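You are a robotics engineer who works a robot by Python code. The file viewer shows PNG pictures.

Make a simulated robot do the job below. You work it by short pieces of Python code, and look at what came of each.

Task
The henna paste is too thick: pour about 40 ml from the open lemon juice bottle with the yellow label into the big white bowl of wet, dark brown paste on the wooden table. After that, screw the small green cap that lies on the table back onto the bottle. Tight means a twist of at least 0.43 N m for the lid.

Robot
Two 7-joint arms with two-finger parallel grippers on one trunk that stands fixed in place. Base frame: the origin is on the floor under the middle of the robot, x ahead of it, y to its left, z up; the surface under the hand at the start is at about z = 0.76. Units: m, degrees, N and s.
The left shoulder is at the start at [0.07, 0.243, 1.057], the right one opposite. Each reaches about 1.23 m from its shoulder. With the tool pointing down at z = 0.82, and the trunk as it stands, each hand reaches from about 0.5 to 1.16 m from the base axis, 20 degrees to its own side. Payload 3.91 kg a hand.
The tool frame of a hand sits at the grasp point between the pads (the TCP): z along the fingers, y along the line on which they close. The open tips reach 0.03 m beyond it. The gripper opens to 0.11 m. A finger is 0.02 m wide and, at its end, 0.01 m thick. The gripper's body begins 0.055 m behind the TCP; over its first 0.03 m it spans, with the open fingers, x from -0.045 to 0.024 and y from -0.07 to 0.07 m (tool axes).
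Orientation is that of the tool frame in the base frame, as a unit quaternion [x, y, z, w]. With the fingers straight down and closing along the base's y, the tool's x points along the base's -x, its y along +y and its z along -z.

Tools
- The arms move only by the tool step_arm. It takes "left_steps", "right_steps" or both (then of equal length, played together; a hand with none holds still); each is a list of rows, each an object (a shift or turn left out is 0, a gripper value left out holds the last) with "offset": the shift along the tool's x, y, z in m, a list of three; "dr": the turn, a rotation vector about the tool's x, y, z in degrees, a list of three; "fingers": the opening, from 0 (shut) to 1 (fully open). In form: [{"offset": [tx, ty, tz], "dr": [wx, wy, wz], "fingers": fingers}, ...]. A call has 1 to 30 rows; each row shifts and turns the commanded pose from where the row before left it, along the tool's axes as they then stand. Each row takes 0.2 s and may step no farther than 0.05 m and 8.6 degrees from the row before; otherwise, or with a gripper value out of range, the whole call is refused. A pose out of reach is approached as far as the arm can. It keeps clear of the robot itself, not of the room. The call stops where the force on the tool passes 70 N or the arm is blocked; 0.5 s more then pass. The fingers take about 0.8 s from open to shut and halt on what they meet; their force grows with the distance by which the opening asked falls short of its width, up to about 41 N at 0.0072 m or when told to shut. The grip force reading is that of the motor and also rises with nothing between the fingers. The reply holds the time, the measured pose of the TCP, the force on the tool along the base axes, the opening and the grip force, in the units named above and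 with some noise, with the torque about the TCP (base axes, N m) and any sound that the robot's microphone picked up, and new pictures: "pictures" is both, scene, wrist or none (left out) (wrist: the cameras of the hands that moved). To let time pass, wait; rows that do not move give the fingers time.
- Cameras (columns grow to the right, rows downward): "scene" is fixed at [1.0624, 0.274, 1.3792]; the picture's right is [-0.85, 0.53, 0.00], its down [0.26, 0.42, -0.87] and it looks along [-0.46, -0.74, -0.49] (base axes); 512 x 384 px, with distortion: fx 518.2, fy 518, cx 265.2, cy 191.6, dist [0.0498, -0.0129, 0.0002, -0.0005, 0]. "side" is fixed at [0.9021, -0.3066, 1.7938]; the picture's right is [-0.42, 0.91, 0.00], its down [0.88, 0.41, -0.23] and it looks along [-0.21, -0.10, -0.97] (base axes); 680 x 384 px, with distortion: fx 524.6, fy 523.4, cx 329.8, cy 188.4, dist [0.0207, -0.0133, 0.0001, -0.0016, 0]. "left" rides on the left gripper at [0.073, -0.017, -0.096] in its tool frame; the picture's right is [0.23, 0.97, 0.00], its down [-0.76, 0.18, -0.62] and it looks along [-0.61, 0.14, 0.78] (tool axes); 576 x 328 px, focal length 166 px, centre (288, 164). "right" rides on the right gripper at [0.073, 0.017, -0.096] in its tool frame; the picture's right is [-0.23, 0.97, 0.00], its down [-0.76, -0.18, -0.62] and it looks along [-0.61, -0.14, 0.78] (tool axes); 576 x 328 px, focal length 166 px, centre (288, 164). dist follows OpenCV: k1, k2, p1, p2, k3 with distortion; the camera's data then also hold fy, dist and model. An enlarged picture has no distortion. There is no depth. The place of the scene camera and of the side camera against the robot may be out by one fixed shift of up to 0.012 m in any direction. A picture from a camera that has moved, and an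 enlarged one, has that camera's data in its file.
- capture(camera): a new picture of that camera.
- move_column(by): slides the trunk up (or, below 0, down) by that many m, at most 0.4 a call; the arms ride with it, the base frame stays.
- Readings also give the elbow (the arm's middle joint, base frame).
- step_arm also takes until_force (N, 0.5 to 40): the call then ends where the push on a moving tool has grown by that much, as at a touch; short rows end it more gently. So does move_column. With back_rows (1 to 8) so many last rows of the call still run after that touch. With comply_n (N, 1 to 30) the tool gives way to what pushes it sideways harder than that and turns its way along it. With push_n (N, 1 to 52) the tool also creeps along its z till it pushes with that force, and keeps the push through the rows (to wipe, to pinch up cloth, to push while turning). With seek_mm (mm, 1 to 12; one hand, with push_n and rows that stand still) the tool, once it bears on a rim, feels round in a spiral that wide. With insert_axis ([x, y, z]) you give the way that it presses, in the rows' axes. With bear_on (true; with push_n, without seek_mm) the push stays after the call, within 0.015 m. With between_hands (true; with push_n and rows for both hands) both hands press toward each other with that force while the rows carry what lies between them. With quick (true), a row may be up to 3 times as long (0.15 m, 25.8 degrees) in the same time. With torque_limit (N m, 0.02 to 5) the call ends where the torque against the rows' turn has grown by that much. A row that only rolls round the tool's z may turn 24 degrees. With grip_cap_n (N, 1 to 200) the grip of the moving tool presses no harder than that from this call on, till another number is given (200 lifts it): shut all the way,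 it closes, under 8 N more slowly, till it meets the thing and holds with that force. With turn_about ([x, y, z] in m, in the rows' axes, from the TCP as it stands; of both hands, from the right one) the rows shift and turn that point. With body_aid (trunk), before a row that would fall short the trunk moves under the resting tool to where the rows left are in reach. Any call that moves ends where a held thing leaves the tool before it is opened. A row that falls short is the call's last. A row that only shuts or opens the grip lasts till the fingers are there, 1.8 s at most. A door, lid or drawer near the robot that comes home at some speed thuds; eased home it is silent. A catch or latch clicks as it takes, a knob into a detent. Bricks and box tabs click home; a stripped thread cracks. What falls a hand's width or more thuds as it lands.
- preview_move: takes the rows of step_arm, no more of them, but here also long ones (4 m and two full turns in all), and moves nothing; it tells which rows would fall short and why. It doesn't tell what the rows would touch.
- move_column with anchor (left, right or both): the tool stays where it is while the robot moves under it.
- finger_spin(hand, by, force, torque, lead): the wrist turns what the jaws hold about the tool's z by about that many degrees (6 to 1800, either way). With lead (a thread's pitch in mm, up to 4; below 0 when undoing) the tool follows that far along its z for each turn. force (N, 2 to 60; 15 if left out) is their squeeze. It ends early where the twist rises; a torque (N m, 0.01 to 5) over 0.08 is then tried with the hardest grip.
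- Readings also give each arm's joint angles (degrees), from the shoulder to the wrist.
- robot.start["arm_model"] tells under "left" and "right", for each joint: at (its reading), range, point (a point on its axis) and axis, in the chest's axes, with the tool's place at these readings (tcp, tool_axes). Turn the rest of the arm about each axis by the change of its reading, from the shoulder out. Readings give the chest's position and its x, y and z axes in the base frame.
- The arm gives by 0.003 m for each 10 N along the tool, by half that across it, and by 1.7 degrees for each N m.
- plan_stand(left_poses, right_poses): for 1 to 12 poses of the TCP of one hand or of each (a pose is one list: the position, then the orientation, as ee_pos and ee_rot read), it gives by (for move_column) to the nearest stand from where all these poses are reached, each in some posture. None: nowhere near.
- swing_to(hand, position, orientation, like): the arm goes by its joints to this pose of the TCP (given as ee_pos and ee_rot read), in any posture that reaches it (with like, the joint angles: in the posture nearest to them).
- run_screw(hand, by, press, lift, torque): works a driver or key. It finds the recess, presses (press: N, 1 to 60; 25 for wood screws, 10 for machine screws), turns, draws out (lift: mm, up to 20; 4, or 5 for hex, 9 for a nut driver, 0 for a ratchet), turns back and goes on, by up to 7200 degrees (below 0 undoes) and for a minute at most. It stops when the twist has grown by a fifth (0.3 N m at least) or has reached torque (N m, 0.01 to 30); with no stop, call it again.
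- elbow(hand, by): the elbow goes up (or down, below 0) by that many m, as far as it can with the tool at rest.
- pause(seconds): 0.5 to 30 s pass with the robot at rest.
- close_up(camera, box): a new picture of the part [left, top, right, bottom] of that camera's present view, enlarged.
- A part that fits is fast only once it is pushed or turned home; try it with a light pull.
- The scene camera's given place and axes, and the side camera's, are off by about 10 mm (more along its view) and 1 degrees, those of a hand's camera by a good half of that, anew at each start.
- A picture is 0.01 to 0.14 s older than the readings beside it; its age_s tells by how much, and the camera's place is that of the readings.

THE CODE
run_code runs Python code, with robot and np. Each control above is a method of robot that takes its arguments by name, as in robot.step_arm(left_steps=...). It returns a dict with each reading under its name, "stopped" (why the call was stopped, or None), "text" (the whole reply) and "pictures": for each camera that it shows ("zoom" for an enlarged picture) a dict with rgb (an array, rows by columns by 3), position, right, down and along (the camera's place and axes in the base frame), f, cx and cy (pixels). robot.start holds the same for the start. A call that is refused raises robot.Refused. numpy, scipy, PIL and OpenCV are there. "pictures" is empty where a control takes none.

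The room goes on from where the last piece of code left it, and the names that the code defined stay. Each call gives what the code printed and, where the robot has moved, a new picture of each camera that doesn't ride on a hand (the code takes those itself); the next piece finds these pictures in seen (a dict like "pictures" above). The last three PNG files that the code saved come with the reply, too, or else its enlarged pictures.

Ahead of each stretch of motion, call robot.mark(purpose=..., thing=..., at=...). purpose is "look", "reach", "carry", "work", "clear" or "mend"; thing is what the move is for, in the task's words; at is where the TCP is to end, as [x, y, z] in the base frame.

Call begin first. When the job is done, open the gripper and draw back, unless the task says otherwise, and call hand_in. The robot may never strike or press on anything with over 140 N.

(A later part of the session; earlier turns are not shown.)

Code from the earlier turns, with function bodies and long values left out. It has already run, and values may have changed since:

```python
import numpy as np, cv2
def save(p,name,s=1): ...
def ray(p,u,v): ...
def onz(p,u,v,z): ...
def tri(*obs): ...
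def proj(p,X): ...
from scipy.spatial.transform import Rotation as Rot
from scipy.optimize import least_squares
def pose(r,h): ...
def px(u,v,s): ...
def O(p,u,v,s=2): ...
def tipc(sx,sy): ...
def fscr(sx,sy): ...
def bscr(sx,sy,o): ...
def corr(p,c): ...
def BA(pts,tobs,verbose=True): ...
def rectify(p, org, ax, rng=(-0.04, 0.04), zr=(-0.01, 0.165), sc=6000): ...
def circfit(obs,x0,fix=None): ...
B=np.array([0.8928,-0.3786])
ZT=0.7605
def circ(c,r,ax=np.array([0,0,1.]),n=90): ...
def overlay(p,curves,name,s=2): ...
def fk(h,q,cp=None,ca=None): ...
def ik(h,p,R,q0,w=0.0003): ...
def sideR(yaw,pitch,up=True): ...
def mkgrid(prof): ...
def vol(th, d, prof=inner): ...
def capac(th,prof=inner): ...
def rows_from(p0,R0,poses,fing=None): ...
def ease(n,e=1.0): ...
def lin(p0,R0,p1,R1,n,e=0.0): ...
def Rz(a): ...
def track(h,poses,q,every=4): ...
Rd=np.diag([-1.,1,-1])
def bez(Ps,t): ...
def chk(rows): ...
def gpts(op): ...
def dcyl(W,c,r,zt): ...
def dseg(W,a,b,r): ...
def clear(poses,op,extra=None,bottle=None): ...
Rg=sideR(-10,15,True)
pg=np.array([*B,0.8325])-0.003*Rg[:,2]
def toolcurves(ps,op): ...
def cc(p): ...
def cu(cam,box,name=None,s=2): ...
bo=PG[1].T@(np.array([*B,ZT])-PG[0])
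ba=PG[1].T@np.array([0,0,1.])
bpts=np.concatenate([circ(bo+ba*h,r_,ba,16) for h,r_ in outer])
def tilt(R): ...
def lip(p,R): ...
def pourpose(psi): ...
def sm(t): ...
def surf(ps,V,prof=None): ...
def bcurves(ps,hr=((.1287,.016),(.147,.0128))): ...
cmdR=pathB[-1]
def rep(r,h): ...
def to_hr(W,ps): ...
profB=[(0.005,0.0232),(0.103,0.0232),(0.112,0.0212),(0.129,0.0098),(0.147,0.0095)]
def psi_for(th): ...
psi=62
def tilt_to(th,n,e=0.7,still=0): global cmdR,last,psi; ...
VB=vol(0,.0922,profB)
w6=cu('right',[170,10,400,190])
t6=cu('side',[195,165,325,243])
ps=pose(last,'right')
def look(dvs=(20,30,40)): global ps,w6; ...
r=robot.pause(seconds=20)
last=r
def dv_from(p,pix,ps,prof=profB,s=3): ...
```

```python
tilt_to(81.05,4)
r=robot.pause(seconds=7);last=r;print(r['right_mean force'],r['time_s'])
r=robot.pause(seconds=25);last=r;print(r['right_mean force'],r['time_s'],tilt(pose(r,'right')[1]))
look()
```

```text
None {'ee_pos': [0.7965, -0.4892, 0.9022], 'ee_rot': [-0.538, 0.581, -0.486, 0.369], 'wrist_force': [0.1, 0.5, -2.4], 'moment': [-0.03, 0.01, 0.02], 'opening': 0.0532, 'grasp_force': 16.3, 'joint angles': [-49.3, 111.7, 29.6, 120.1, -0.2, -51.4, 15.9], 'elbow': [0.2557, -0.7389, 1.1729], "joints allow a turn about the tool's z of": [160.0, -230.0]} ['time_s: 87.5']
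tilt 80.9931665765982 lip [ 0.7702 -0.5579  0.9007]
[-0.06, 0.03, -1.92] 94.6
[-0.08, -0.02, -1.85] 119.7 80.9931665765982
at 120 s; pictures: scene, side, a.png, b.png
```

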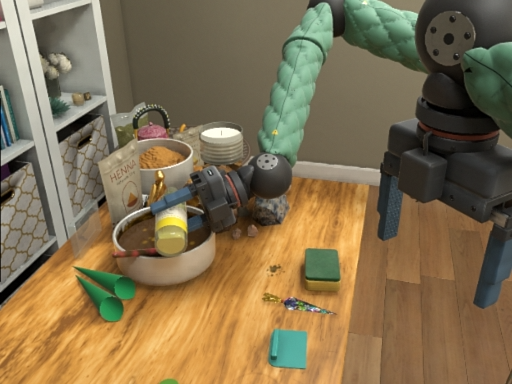

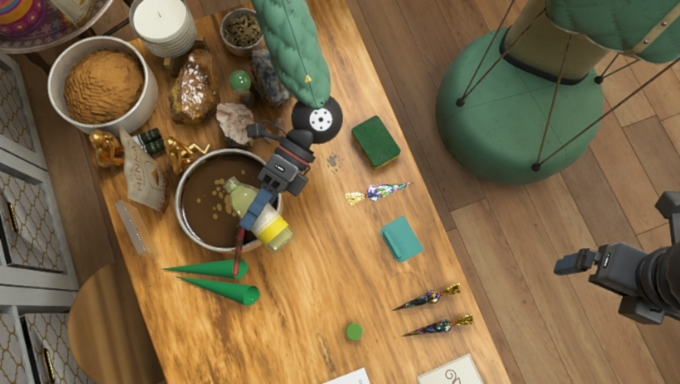

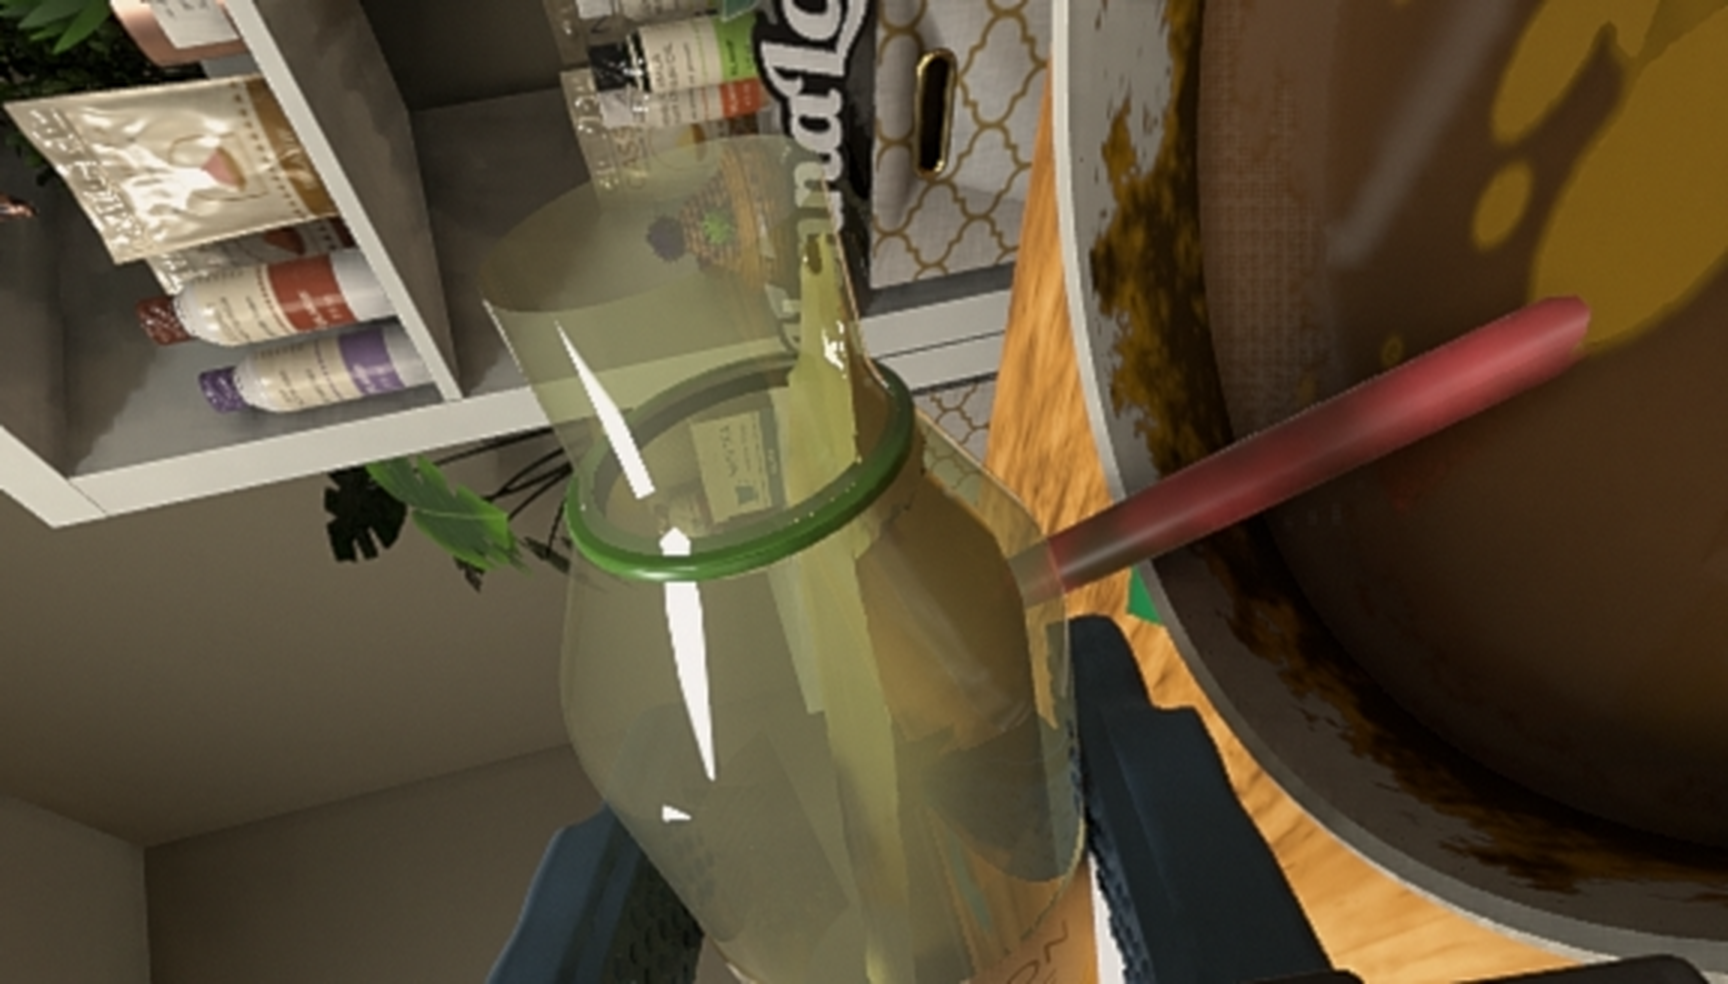

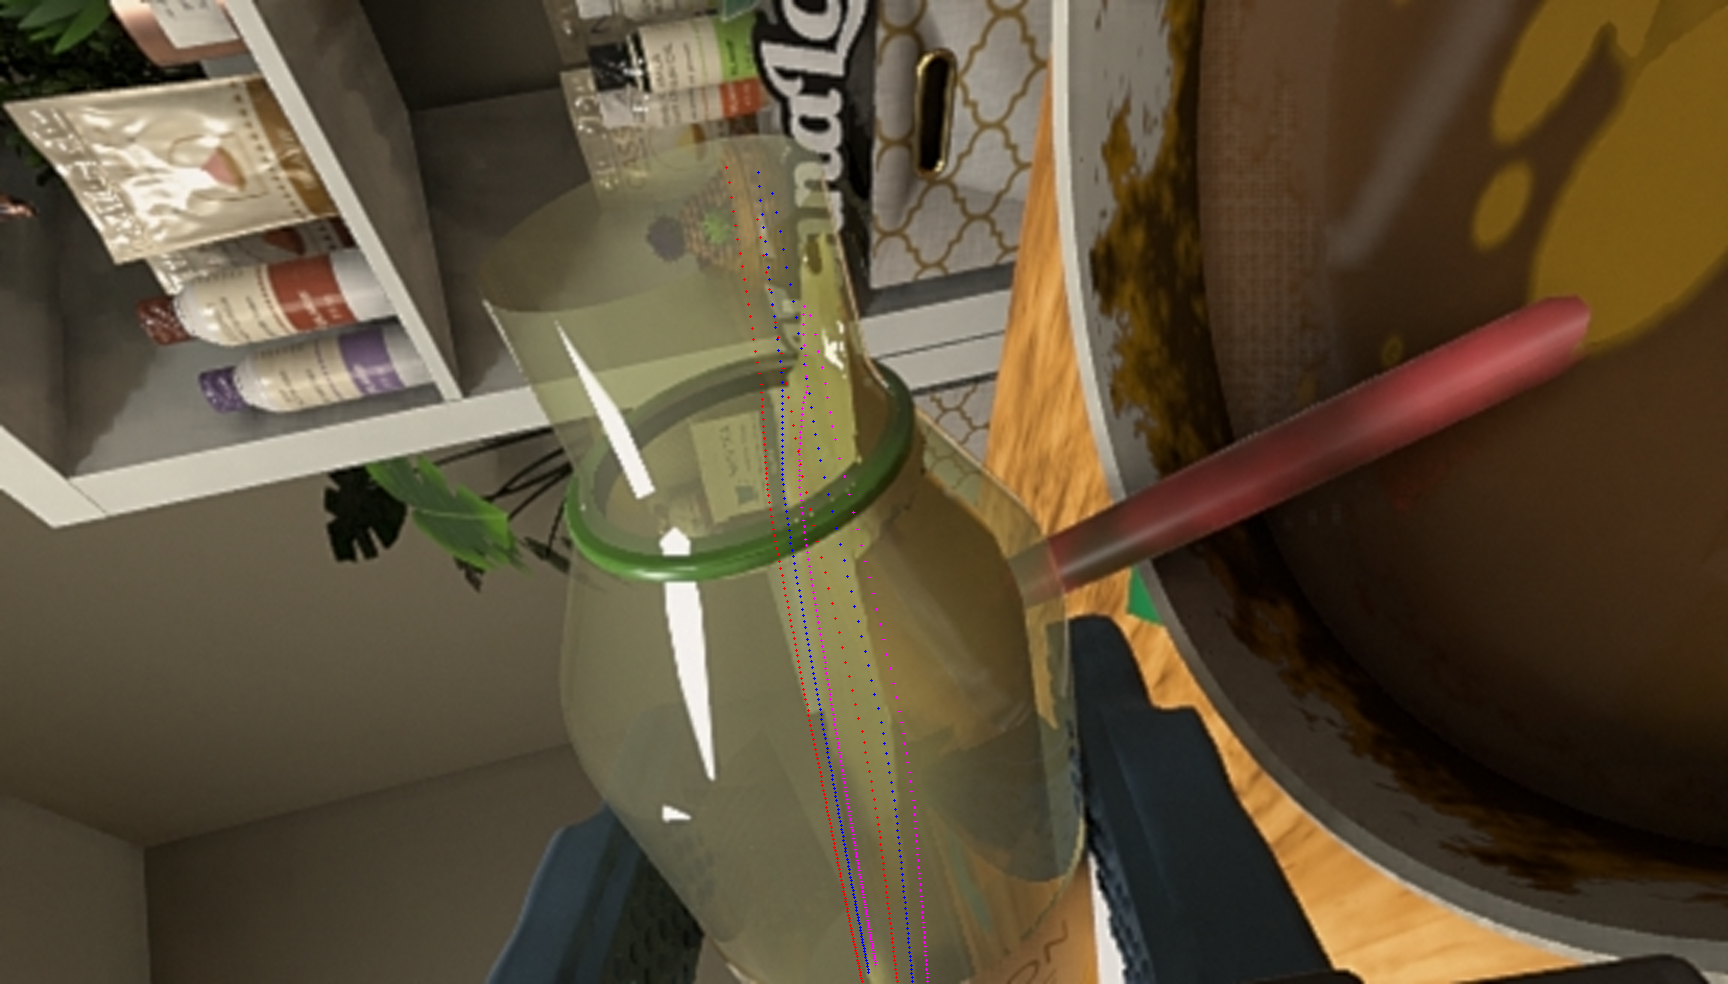

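```python
B2=B+np.array([-0.022,0.030])
pg2=pg+np.r_[B2-B,0]
pe,Re=pourpose(62)
part1=[pourpose(psi+(62-psi)*t) for t in (0.08,0.26,0.5,0.75,1.0)]
end=pg2+[0,0,0.004]
ts=np.arange(1,23)/22;ts=0.25*np.sin(ts*np.pi/2)+0.75*(0.5-0.5*np.cos(np.pi*ts))
part2=[(bez([end,end+[0,0,.08],[0.79,-0.41,0.93],pe],1-t),Rg@Rz(62*np.clip((1-t-.2)/.8,0,1)**1.4*(1-0.25*sm(i/6+1/6)))) for i,t in enumerate(ts)]
pathC=part1+part2;rowsC=rows_from(*cmdR,pathC)
cl=clear(pathC[:-4],.053,bpts);print(chk(rowsC),cl,[round(tilt(R)) for p,R in pathC])
assert cl['bowl']>0.008 and cl['spat']>0.015 and chk(rowsC)[1]<8.6
robot.mark(purpose='carry',thing='lemon juice bottle',at=[float(v) for v in pg2])
r=robot.step_arm(right_steps=rowsC);last=r;cmdR=pathC[-1];rep(r,'right')
p,R=pose(r,'right');print(p-pg2,tilt(R),p+R@bo)
s9=cu('scene',[110,255,240,365]);overlay(s9,bcurves((p,R),((0.002,.0268),(.1287,.016),(.147,.0128))),'a.png')
w9=cu('right',[170,10,400,190]);overlay(w9,bcurves((p,R),((0.0922,.0258),(0.073,.0258),(.1287,.016),(.147,.0128))),'b.png',3)
```

```text
(np.float64(0.0138), np.float64(6.76)) {'table': 0.017, 'bowl': 0.021, 'spat': 0.032, 'rocks': 0.019, 'sponge': 0.067} [79, 76, 70, 65, 60, 56, 51, 45, 38, 32, 28, 24, 20, 16, 12, 9, 6, 3, 1, 0, 0, 0, 0, 0, 0, 0, 0]
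None {'ee_pos': [0.8678, -0.3473, 0.8407], 'ee_rot': [0.789, -0.069, 0.608, 0.054], 'wrist_force': [-0.7, -0.1, -2.1], 'moment': [0.02, 0.0, 0.02], 'opening': 0.0532, 'grasp_force': 16.0, 'joint angles': [-59.2, 138.1, 28.2, 113.6, 2.2, -62.7, -47.4], 'elbow': [0.4391, -0.5919, 1.2388], "joints allow a turn about the tool's z of": [230.0, -130.0]} ['time_s: 125.4']
[-0.00014625  0.00079681  0.00742354] 0.26107141789605187 [ 0.87112095 -0.34771497  0.76561406]
at 125 s; pictures: scene, side, a.png, b.png
```

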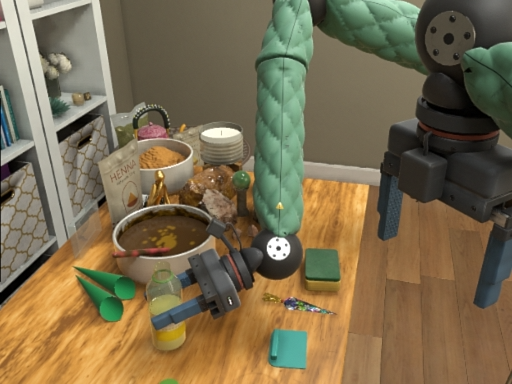

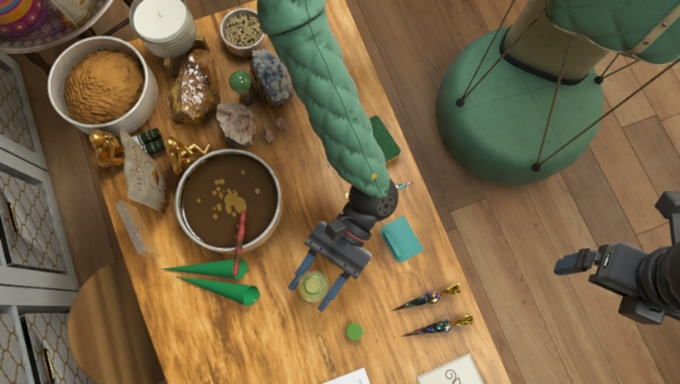

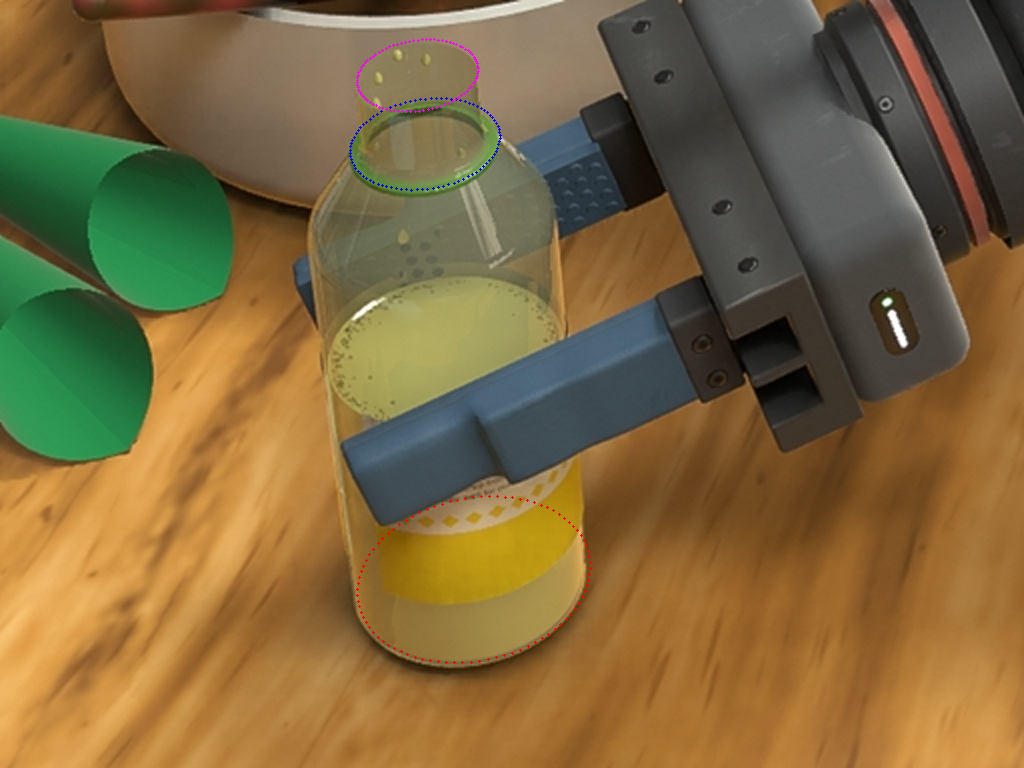

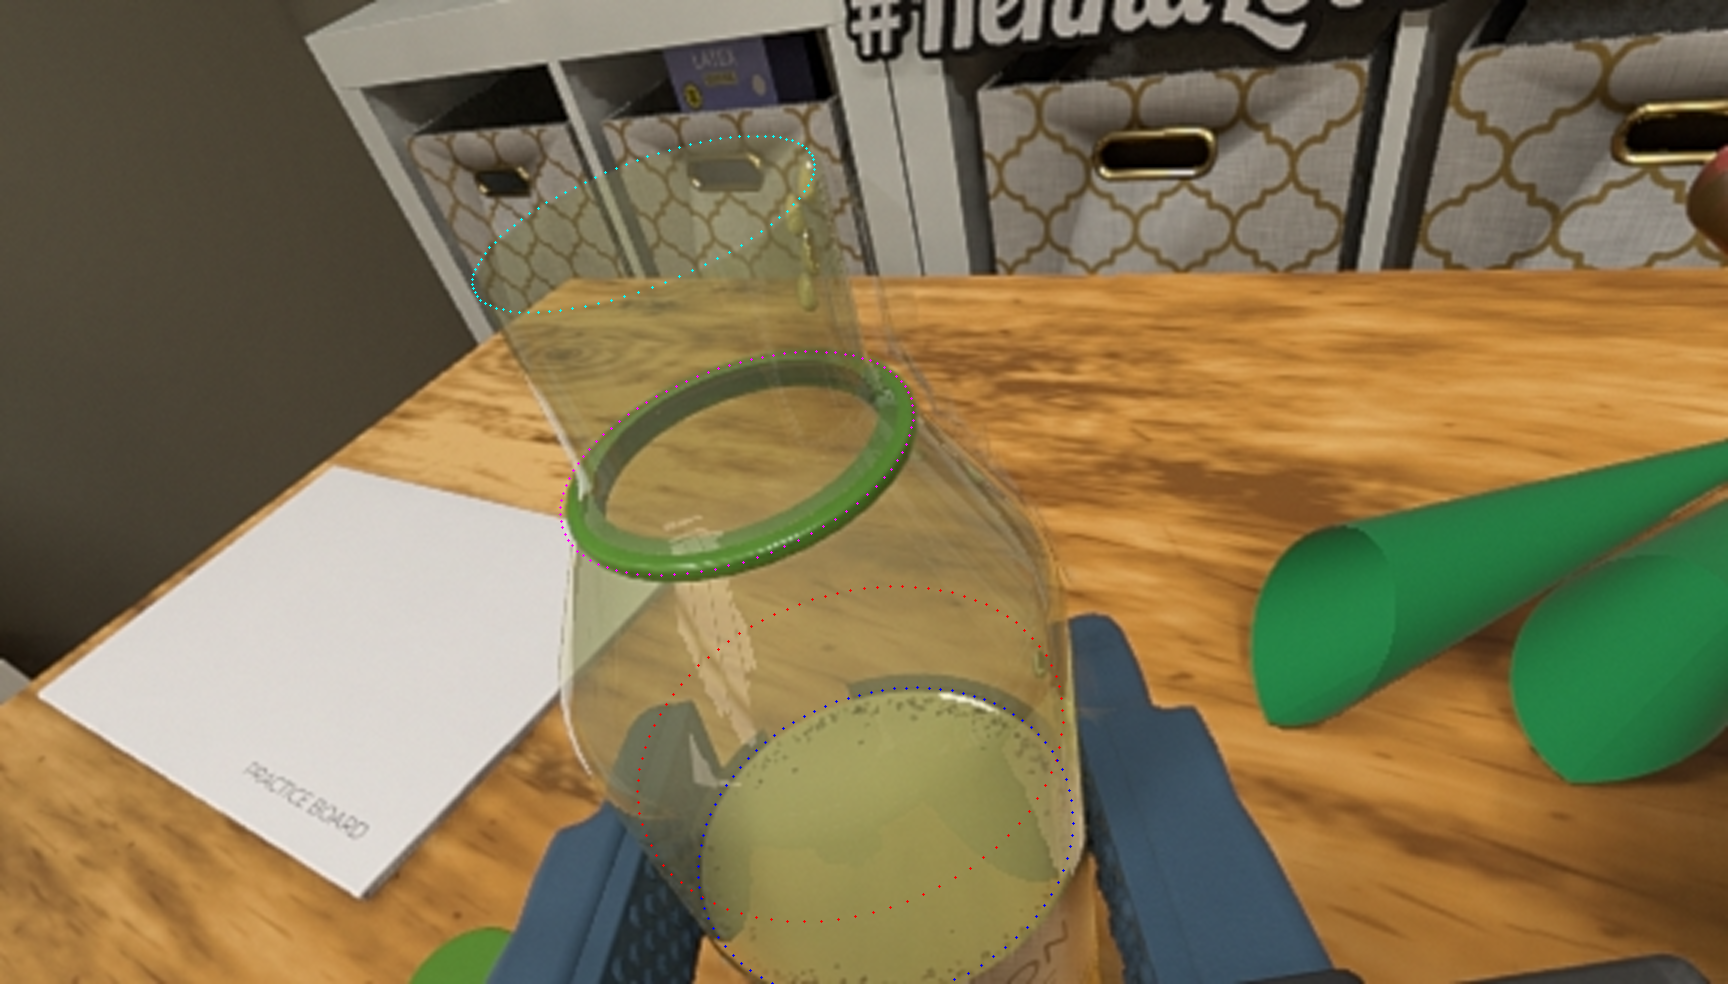

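```python
path=lin(*cmdR,cmdR[0]-[0,0,0.0056],Rg,5,0.5)
r=robot.step_arm(right_steps=rows_from(*cmdR,path)+[{}]*4);last=r;cmdR=path[-1];rep(r,'right')
p,R=pose(r,'right');print(p-pg2,tilt(R),p+R@bo)
rep(r,'left')
CAP=np.array([0.9126,-0.2472])
PLn=pose(r,'left')
for a in (-100,-190,-280):
    Rc=Rd@Rz(a);mid=Rd@Rz(a/2)
    poses=[(np.array([0.85,-0.12,1.0]),mid),(np.array([*CAP,0.85]),Rc),(np.array([*CAP,0.793]),Rc),(np.array([0.9,-0.27,0.95]),Rc),(np.array([*B2,0.96]),Rc),(np.array([*B2,0.92]),Rc)]
    print(a,robot.preview_move(left_steps=rows_from(*PLn,poses))['text'])
    Wr=p+gpts(.053)@R.T
    from scipy.spatial.distance import cdist
    Wl=np.array([*CAP,0.793])+gpts(.055)@Rc.T
    print(' hand-hand',cdist(Wl,Wr).min().round(3),'bottle',dcyl(Wl,B2,.027,.908).round(3),'x axis',Rc[:,0].round(2))
```

```text
None {'ee_pos': [0.8682, -0.3484, 0.8358], 'ee_rot': [0.79, -0.069, 0.607, 0.053], 'wrist_force': [-0.1, -0.1, 5.8], 'mean force': [-0.38, -0.65, 6.22], 'moment': [0.03, 0.14, 0.04], 'opening': 0.0532, 'grasp_force': 16.1, 'joint angles': [-59.6, 138.1, 28.2, 113.4, 2.0, -62.6, -47.1], 'elbow': [0.4435, -0.5915, 1.2363], "joints allow a turn about the tool's z of": [220.0, -130.0]} ['time_s: 127.3']
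[ 0.00025375 -0.00030319  0.00252354] 0.09331409719789027 [ 0.87132193 -0.34867399  0.76070487]
None {'ee_pos': [0.7205, 0.0111, 1.1131], 'ee_rot': [0.0, 1.0, 0.001, -0.001], 'wrist_force': [-0.7, 0.0, 0.3], 'mean force': [0.14, 0.03, -0.27], 'moment': [0.0, 0.01, 0.01], 'opening': 0.1099, 'grasp_force': 0.1, 'joint angles': [92.3, 25.3, -64.8, 100.3, -83.2, 115.2, -103.0], 'elbow': [0.5704, 0.4474, 1.094]} ['time_s: 127.3']
-100 every row is in reach
 hand-hand 0.021 bottle 0.012 x axis [ 0.17 -0.98  0.  ]
-190 every row is in reach
 hand-hand 0.01 bottle 0.021 x axis [0.98 0.17 0.  ]
-280 every row is in reach
 hand-hand 0.021 bottle 0.038 x axis [-0.17  0.98  0.  ]
at 127 s; pictures: scene, side
```

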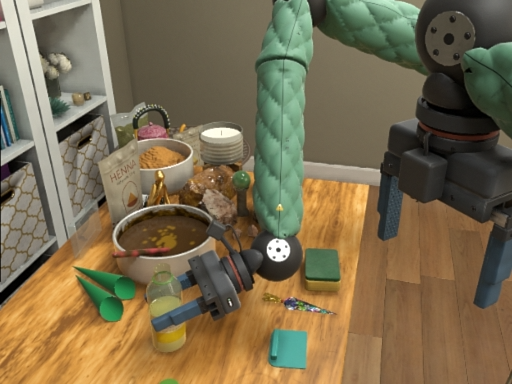

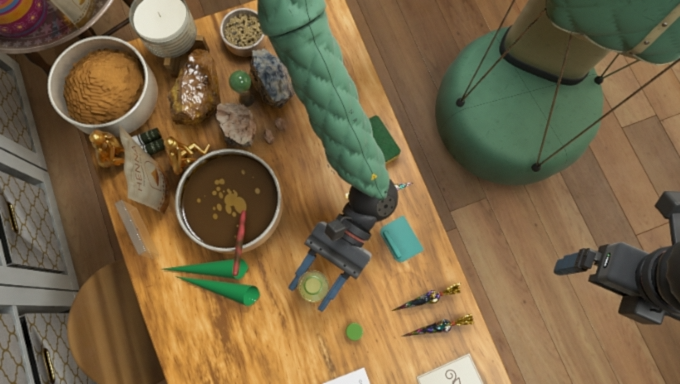

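```python
def box(x0,x1,y0,y1,z0,z1,d=0.006):
    g=np.stack(np.meshgrid(*[np.linspace(a,b,max(2,int((b-a)/d)+1)) for a,b in((x0,x1),(y0,y1),(z0,z1))]),-1).reshape(-1,3)
    m=np.isclose(g[:,0],x0)|np.isclose(g[:,0],x1)|np.isclose(g[:,1],y0)|np.isclose(g[:,1],y1)|np.isclose(g[:,2],z0)|np.isclose(g[:,2],z1);return g[m]
def dense(op,sy):
    o=op/2
    g=[box(-.01,.01,o,o+.011,.0,.03),box(-.01,.01,-o-.011,-o,0,.03),box(-.011,.011,o,o+.017,-.055,.006),box(-.011,.011,-o-.017,-o,-.055,.006),box(-.024,.024,-.056,.056,-.1,-.055),box(-.046,-.024,-.015,.015,-.09,-.055),box(.062,.098,sy*.017-.015,sy*.017+.015,-.12,-.086)]
    for z,r_ in((-.11,.034),(-.13,.036),(-.15,.042),(-.17,.053),(-.19,.056),(-.21,.053)): g.append(circ([0,0,z],r_,n=40))
    return np.concatenate(g)
from scipy.spatial import cKDTree
PRn=pose(last,'right');B2=(PRn[0]+PRn[1]@bo)[:2]
TR=cKDTree(PRn[0]+dense(.053,1)@PRn[1].T)
for a in range(-230,-286,-10):
    Rc=Rd@Rz(a);Wl=np.concatenate([np.array([*CAP,z])+dense(.055,-1)@Rc.T for z in(0.794,0.82,0.85)])
    print(a,TR.query(Wl)[0].min().round(3),dcyl(Wl,B2,.027,.908).round(3))
print('spin',min(TR.query(np.array([*B2,0.922])+dense(.045,-1)@(Rd@Rz(a)).T)[0].min() for a in range(0,360,10)))
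Rc=Rd@Rz(-265);pc=np.array([*CAP,0.794]);prec=pc+[0.002,0.004,0.055]
ts=ease(30,0.0)
```

```text
-230 0.019 0.034
-240 0.021 0.036
-250 0.021 0.036
-260 0.019 0.035
-270 0.02 0.034
-280 0.022 0.037
spin 0.02011685985510784
at 127 s; pictures: none, as the robot has not moved
```

```python
AW=-250;Rc=Rd@Rz(AW);prec=pc+[0.002,0.006,0.07]
PLn=pose(last,'left')
a0=np.degrees(Rot.from_matrix(Rd.T@PLn[1]).as_rotvec());print(a0)
ts=ease(30,0.7)
path=[(bez([PLn[0],[0.86,-0.14,1.06],prec+[0.005,0.02,0.09],prec],t),Rd@Rz(AW*(i+1)/30)) for i,t in enumerate(ts)]
fing=[1-0.5*min(1,(i+1)/15) for i in range(30)]
rows=rows_from(*PLn,path,fing);print(chk(rows))
Wl=np.concatenate([p+dense(f*.11,-1)@R.T for (p,R),f in zip(path,fing)]);d=TR.query(Wl)[0].min();print(d,dcyl(Wl,B2,.027,.908))
pv=robot.preview_move(left_steps=rows)['text'];print(pv)
assert d>0.03 and 'every row' in pv
robot.mark(purpose='reach',thing='small green cap',at=[float(v) for v in pc])
r=robot.step_arm(left_steps=rows);last=r;cmdL=path[-1];rep(r,'left');rep(r,'right')
p,R=pose(r,'left');print(p-prec,np.degrees(Rot.from_matrix(R.T@Rc).as_rotvec()))
capc=[circ([*CAP,ZT],.0155),circ([*CAP,.7772],.0153)]
l1=cu('left',None);overlay(l1,capc,'a.png')
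l2=cu('left',[230,70,350,140]);overlay(l2,capc,'b.png')
```

```text
[-0.11459148  0.11459148  0.        ]
(np.float64(0.0211), np.float64(8.33))
0.0523980527953768 0.0441913528088071
every row is in reach
None {'ee_pos': [0.9127, -0.2399, 0.8666], 'ee_rot': [0.82, 0.573, -0.001, 0.001], 'wrist_force': [0.4, 0.1, -0.8], 'moment': [-0.02, 0.01, -0.03], 'opening': 0.0554, 'grasp_force': 0.1, 'joint angles': [98.2, -4.9, -104.9, 54.2, -74.5, 81.7, 126.9], 'elbow': [0.5993, 0.1635, 1.1249], "joints allow a turn about the tool's z of": [290.0, -50.0]} ['time_s: 134.4']
None {'ee_pos': [0.8681, -0.3482, 0.8358], 'ee_rot': [0.789, -0.069, 0.608, 0.055], 'wrist_force': [-0.1, -1.0, 5.7], 'moment': [0.03, 0.06, 0.02], 'opening': 0.0532, 'grasp_force': 16.0, 'joint angles': [-59.5, 138.3, 28.3, 113.6, 2.0, -63.1, -47.2], 'elbow': [0.4462, -0.5898, 1.2371]} ['time_s: 134.4']
[-0.0019  0.0013  0.0026] [ 0.02813063  0.15953671 -0.1098024 ]
at 134 s; pictures: scene, side, a.png, b.png
```

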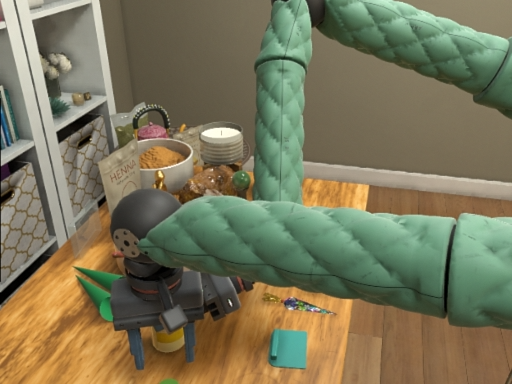

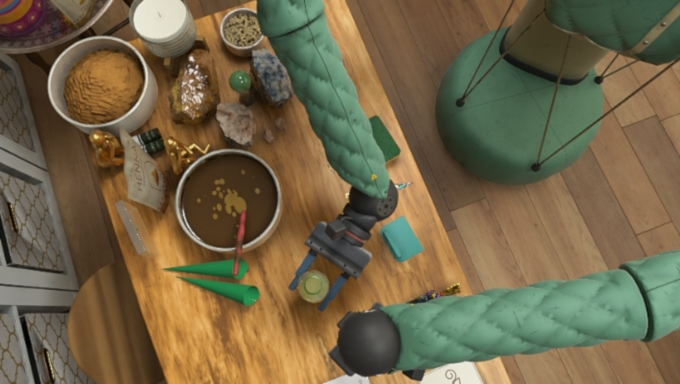

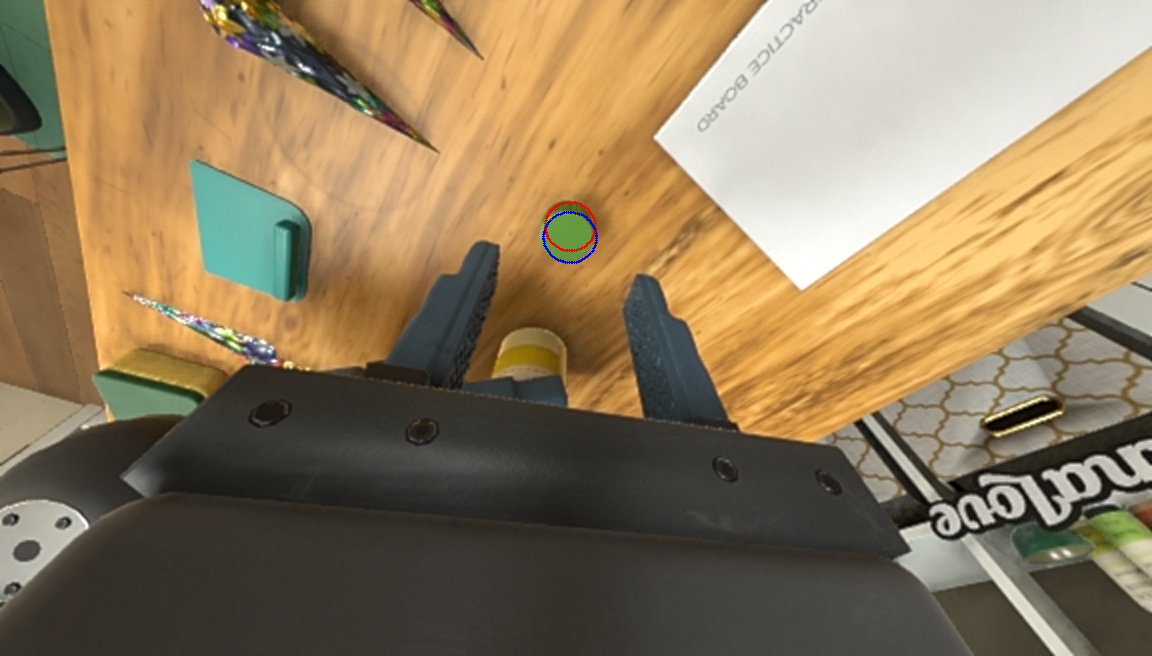

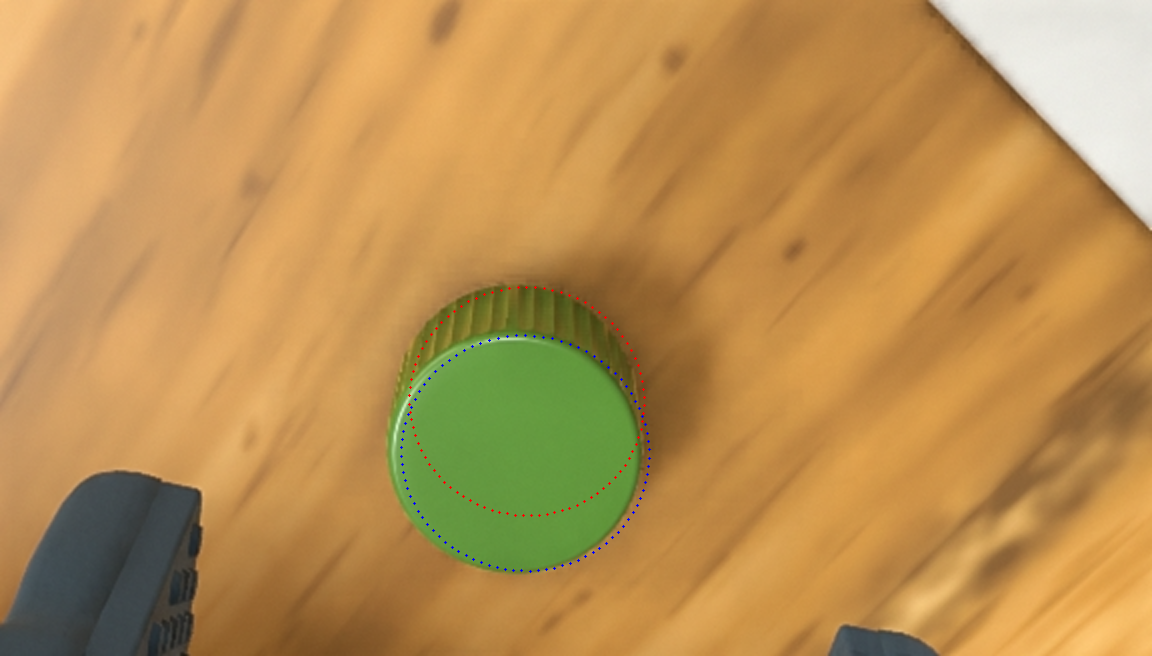

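```python
p,R=pose(last,'left')
tg=np.array([CAP[0]-0.0008,CAP[1]+0.0003,0.7948])
path=[(bez([p,[tg[0],tg[1],0.83],tg],t),Rc) for t in ease(8,0.8)]
r=robot.step_arm(left_steps=rows_from(p,Rc,path,[.5,.5,.5,.48,.45,.42,.42,.42]));last=r;rep(r,'left')
p,R=pose(r,'left');print(p-tg)
l2=cu('left',[215,90,365,180]);overlay(l2,capc+[circ([p[0],p[1],.7772],.0155)],'b.png')
```

```text
None {'ee_pos': [0.9135, -0.2468, 0.7941], 'ee_rot': [0.819, 0.573, -0.001, -0.002], 'wrist_force': [0.1, 0.7, 0.9], 'moment': [0.01, 0.01, 0.04], 'opening': 0.0467, 'grasp_force': 0.0, 'joint angles': [94.0, -6.4, -106.8, 52.2, -76.4, 78.5, 126.6], 'elbow': [0.6037, 0.1475, 1.081], "joints allow a turn about the tool's z of": [290.0, -50.0]} ['time_s: 136.4']
[ 0.0017  0.0001 -0.0007]
at 136 s; pictures: scene, side, b.png
```

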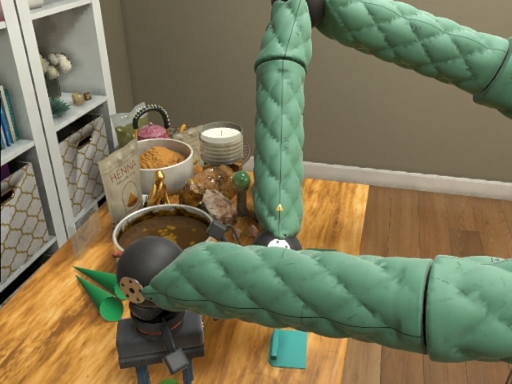

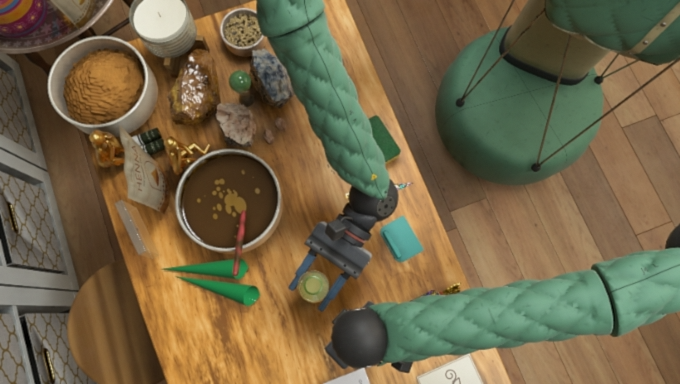

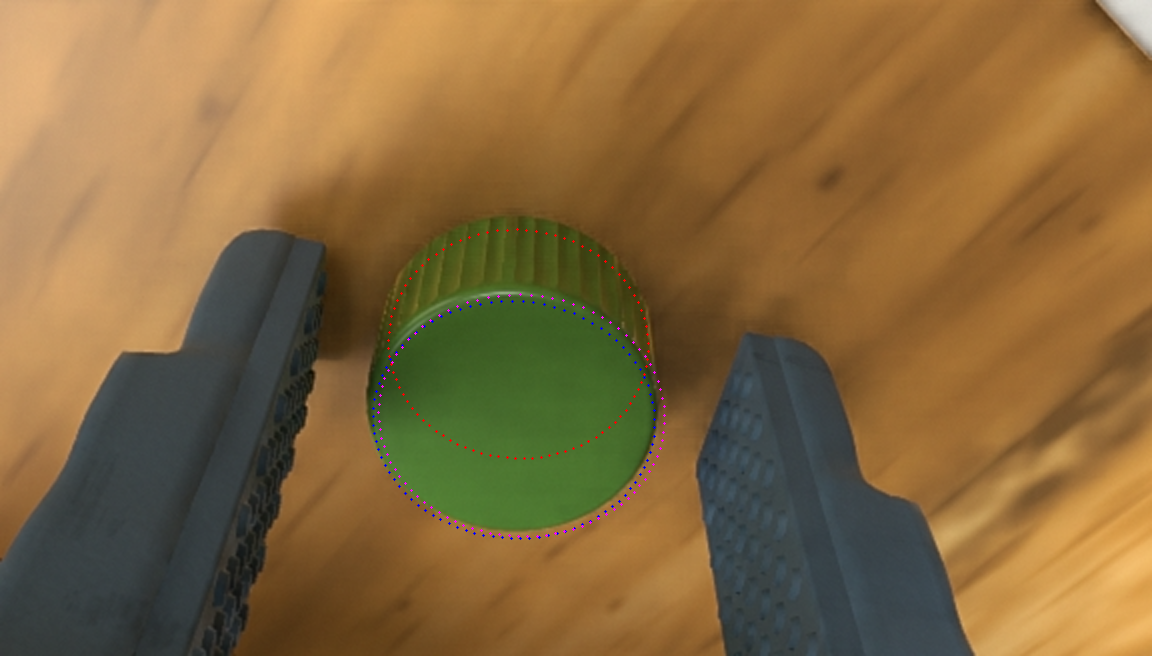

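```python
psl=pose(last,'left')
rr=cu('right',[110,150,250,235]);overlay(rr,capc+toolcurves(psl,.0467),'a.png')
ss=cu('scene',[125,320,210,384]);overlay(ss,capc+toolcurves(psl,.0467),'b.png')
print(circfit([O(l2,367,400),O(l2,658,405),O(l2,515,531),O(l2,510,288),O(l2,410,490),O(l2,620,493)],[.912,-.247,.777,.0155]))
for z in (.775,.776,.777,.778):
    W=np.array([onz(cc(l2),*px(u,v,2),z) for u,v in[(367,400),(658,405),(515,531),(510,288),(410,490),(620,493)]])
    s=least_squares(lambda x:np.linalg.norm(W[:,:2]-x[:2],axis=1)-x[2],[.912,-.247,.0155]);print(z,s.x.round(4),(psl[1].T@(np.r_[s.x[:2],z]-psl[0])).round(4))
```

```text
(array([ 0.9264, -0.176 ,  0.8878,  0.    ]), array([ 0.,  0.,  0., -0., -0.,  0.]))
0.775 [ 0.9125 -0.2473  0.0159] [-0.0008 -0.0007  0.0191]
0.776 [ 0.9126 -0.2467  0.0157] [-0.0002 -0.0008  0.0181]
0.777 [ 0.9127 -0.246   0.0156] [ 0.0004 -0.0009  0.0171]
0.778 [ 0.9128 -0.2454  0.0154] [ 0.0011 -0.001   0.0161]
at 136 s; pictures: a.png, b.png
```

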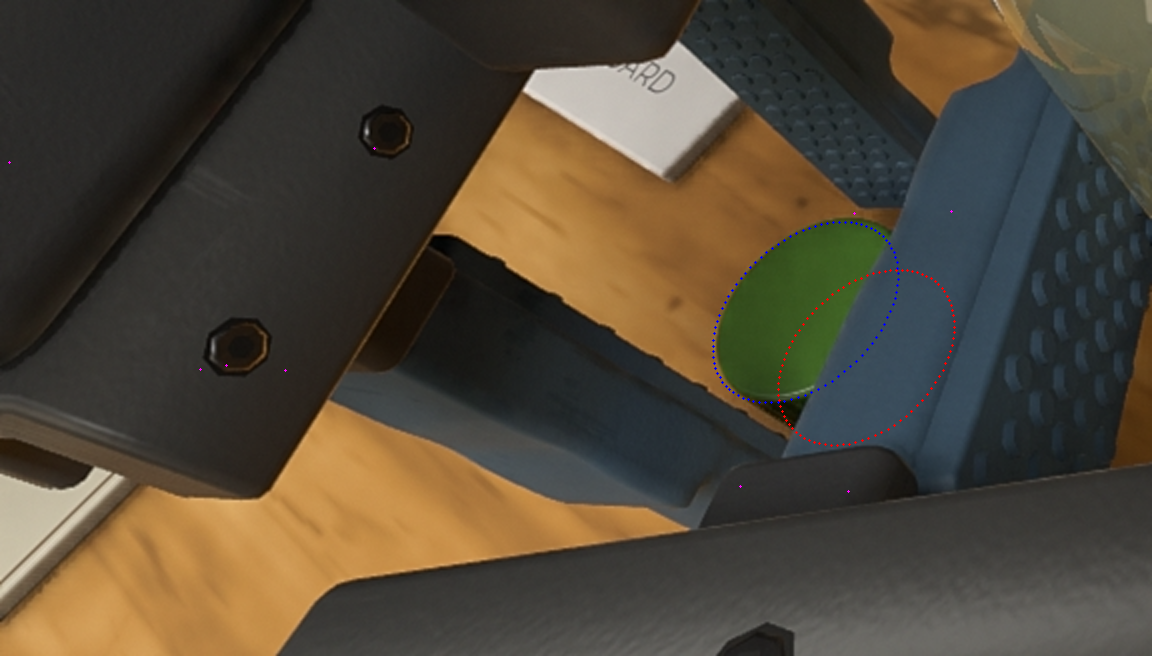

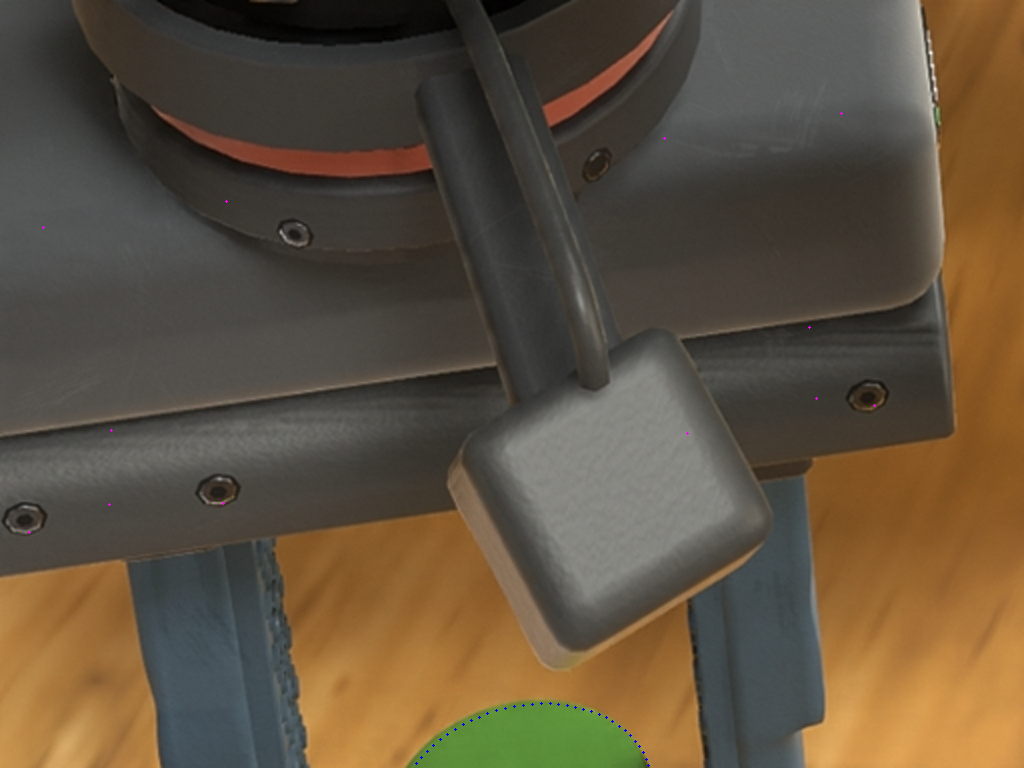

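```python
r=robot.step_arm(left_steps=[{'offset':[0,-0.0006,0.001],'fingers':0.36},{'fingers':0.0},{}],grip_cap_n=25);last=r;rep(r,'left')
p,R=pose(r,'left');PC=(p,R)
assert 0.026<r['left_opening']<0.035
tg=np.array([*B2,0.9505])
path=[(bez([p,p+[0,0.003,0.10],p+[0,0,0.17],tg+[0.004,0.01,0.045],tg],t),Rc) for t in ease(18,0.8)]
rows=rows_from(p,Rc,path)
g=np.r_[dense(.031,-1),circ([0,0,.034],.0156)]
Wl=np.concatenate([pp+g@RR.T for pp,RR in path]);d=TR.query(Wl)[0].min();d2=min(dcyl(Wl,B2,.027,.88),dcyl(Wl,B2,.016,.908));print(chk(rows),d,d2)
pv=robot.preview_move(left_steps=rows)['text'];print(pv)
assert d>0.015 and d2>0.006 and 'every row' in pv
robot.mark(purpose='carry',thing='small green cap',at=[float(B2[0]),float(B2[1]),0.93])
r=robot.step_arm(left_steps=rows);last=r;rep(r,'left');rep(r,'right')
def capcurves(ps):
    t,R=ps;return [circ(t+R@np.array([0,0,h]),.0155,R[:,2]) for h in(.0172,.0338)]
def views():
    global rr,ss,ll,psl,psr
    psl=pose(last,'left');psr=pose(last,'right')
    cs=capcurves(psl)+bcurves(psr)
    rr=cu('right',[165,0,345,125]);overlay(rr,cs,'a.png')
    ss=cu('scene',[118,228,203,292]);overlay(ss,cs,'b.png')
    ll=cu('left',[205,75,365,175]);overlay(ll,cs,'c.png')
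    print('cap bottom',(psl[0]+psl[1][:,2]*.0338).round(4),'mouth',(psr[0]+psr[1]@(bo+ba*.147)).round(4),'axes',psl[1][:,2].round(4),(psr[1]@ba).round(4))
views()
```

```text
None {'ee_pos': [0.912, -0.2472, 0.7942], 'ee_rot': [0.82, 0.572, 0.001, 0.001], 'wrist_force': [-0.9, -0.5, 0.3], 'mean force': [0.05, 0.42, -0.19], 'moment': [0.02, 0.02, 0.02], 'opening': 0.0306, 'grasp_force': 23.6, 'joint angles': [94.0, -6.2, -106.9, 52.7, -76.6, 78.2, 126.9], 'elbow': [0.6024, 0.1489, 1.0826], "joints allow a turn about the tool's z of": [290.0, -50.0]} ['time_s: 137.7']
(np.float64(0.0214), np.float64(0.0)) 0.02296498386296701 0.008499999999999952
every row is in reach
None {'ee_pos': [0.871, -0.3497, 0.9498], 'ee_rot': [0.82, 0.572, 0.002, 0.0], 'wrist_force': [-0.2, -0.1, 0.1], 'moment': [0.02, -0.02, -0.01], 'opening': 0.0304, 'grasp_force': 23.5, 'joint angles': [102.1, -15.0, -101.4, 45.8, -72.0, 87.4, 129.1], 'elbow': [0.5705, 0.066, 1.159], "joints allow a turn about the tool's z of": [300.0, -40.0]} ['time_s: 141.7']
None {'ee_pos': [0.8681, -0.3481, 0.8358], 'ee_rot': [0.789, -0.07, 0.607, 0.054], 'wrist_force': [0.6, -0.4, 5.8], 'moment': [0.01, 0.03, -0.01], 'opening': 0.0532, 'grasp_force': 16.4, 'joint angles': [-59.6, 138.4, 28.3, 113.6, 2.1, -63.2, -47.2], 'elbow': [0.4478, -0.59, 1.2397]} ['time_s: 141.7']
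cap bottom [ 0.8711 -0.3496  0.916 ] mouth [ 0.8709 -0.3484  0.9077] axes [ 0.0033  0.0023 -1.    ] [-2.8e-03  2.0e-04  1.0e+00]
at 142 s; pictures: scene, side, a.png, b.png, c.png
```

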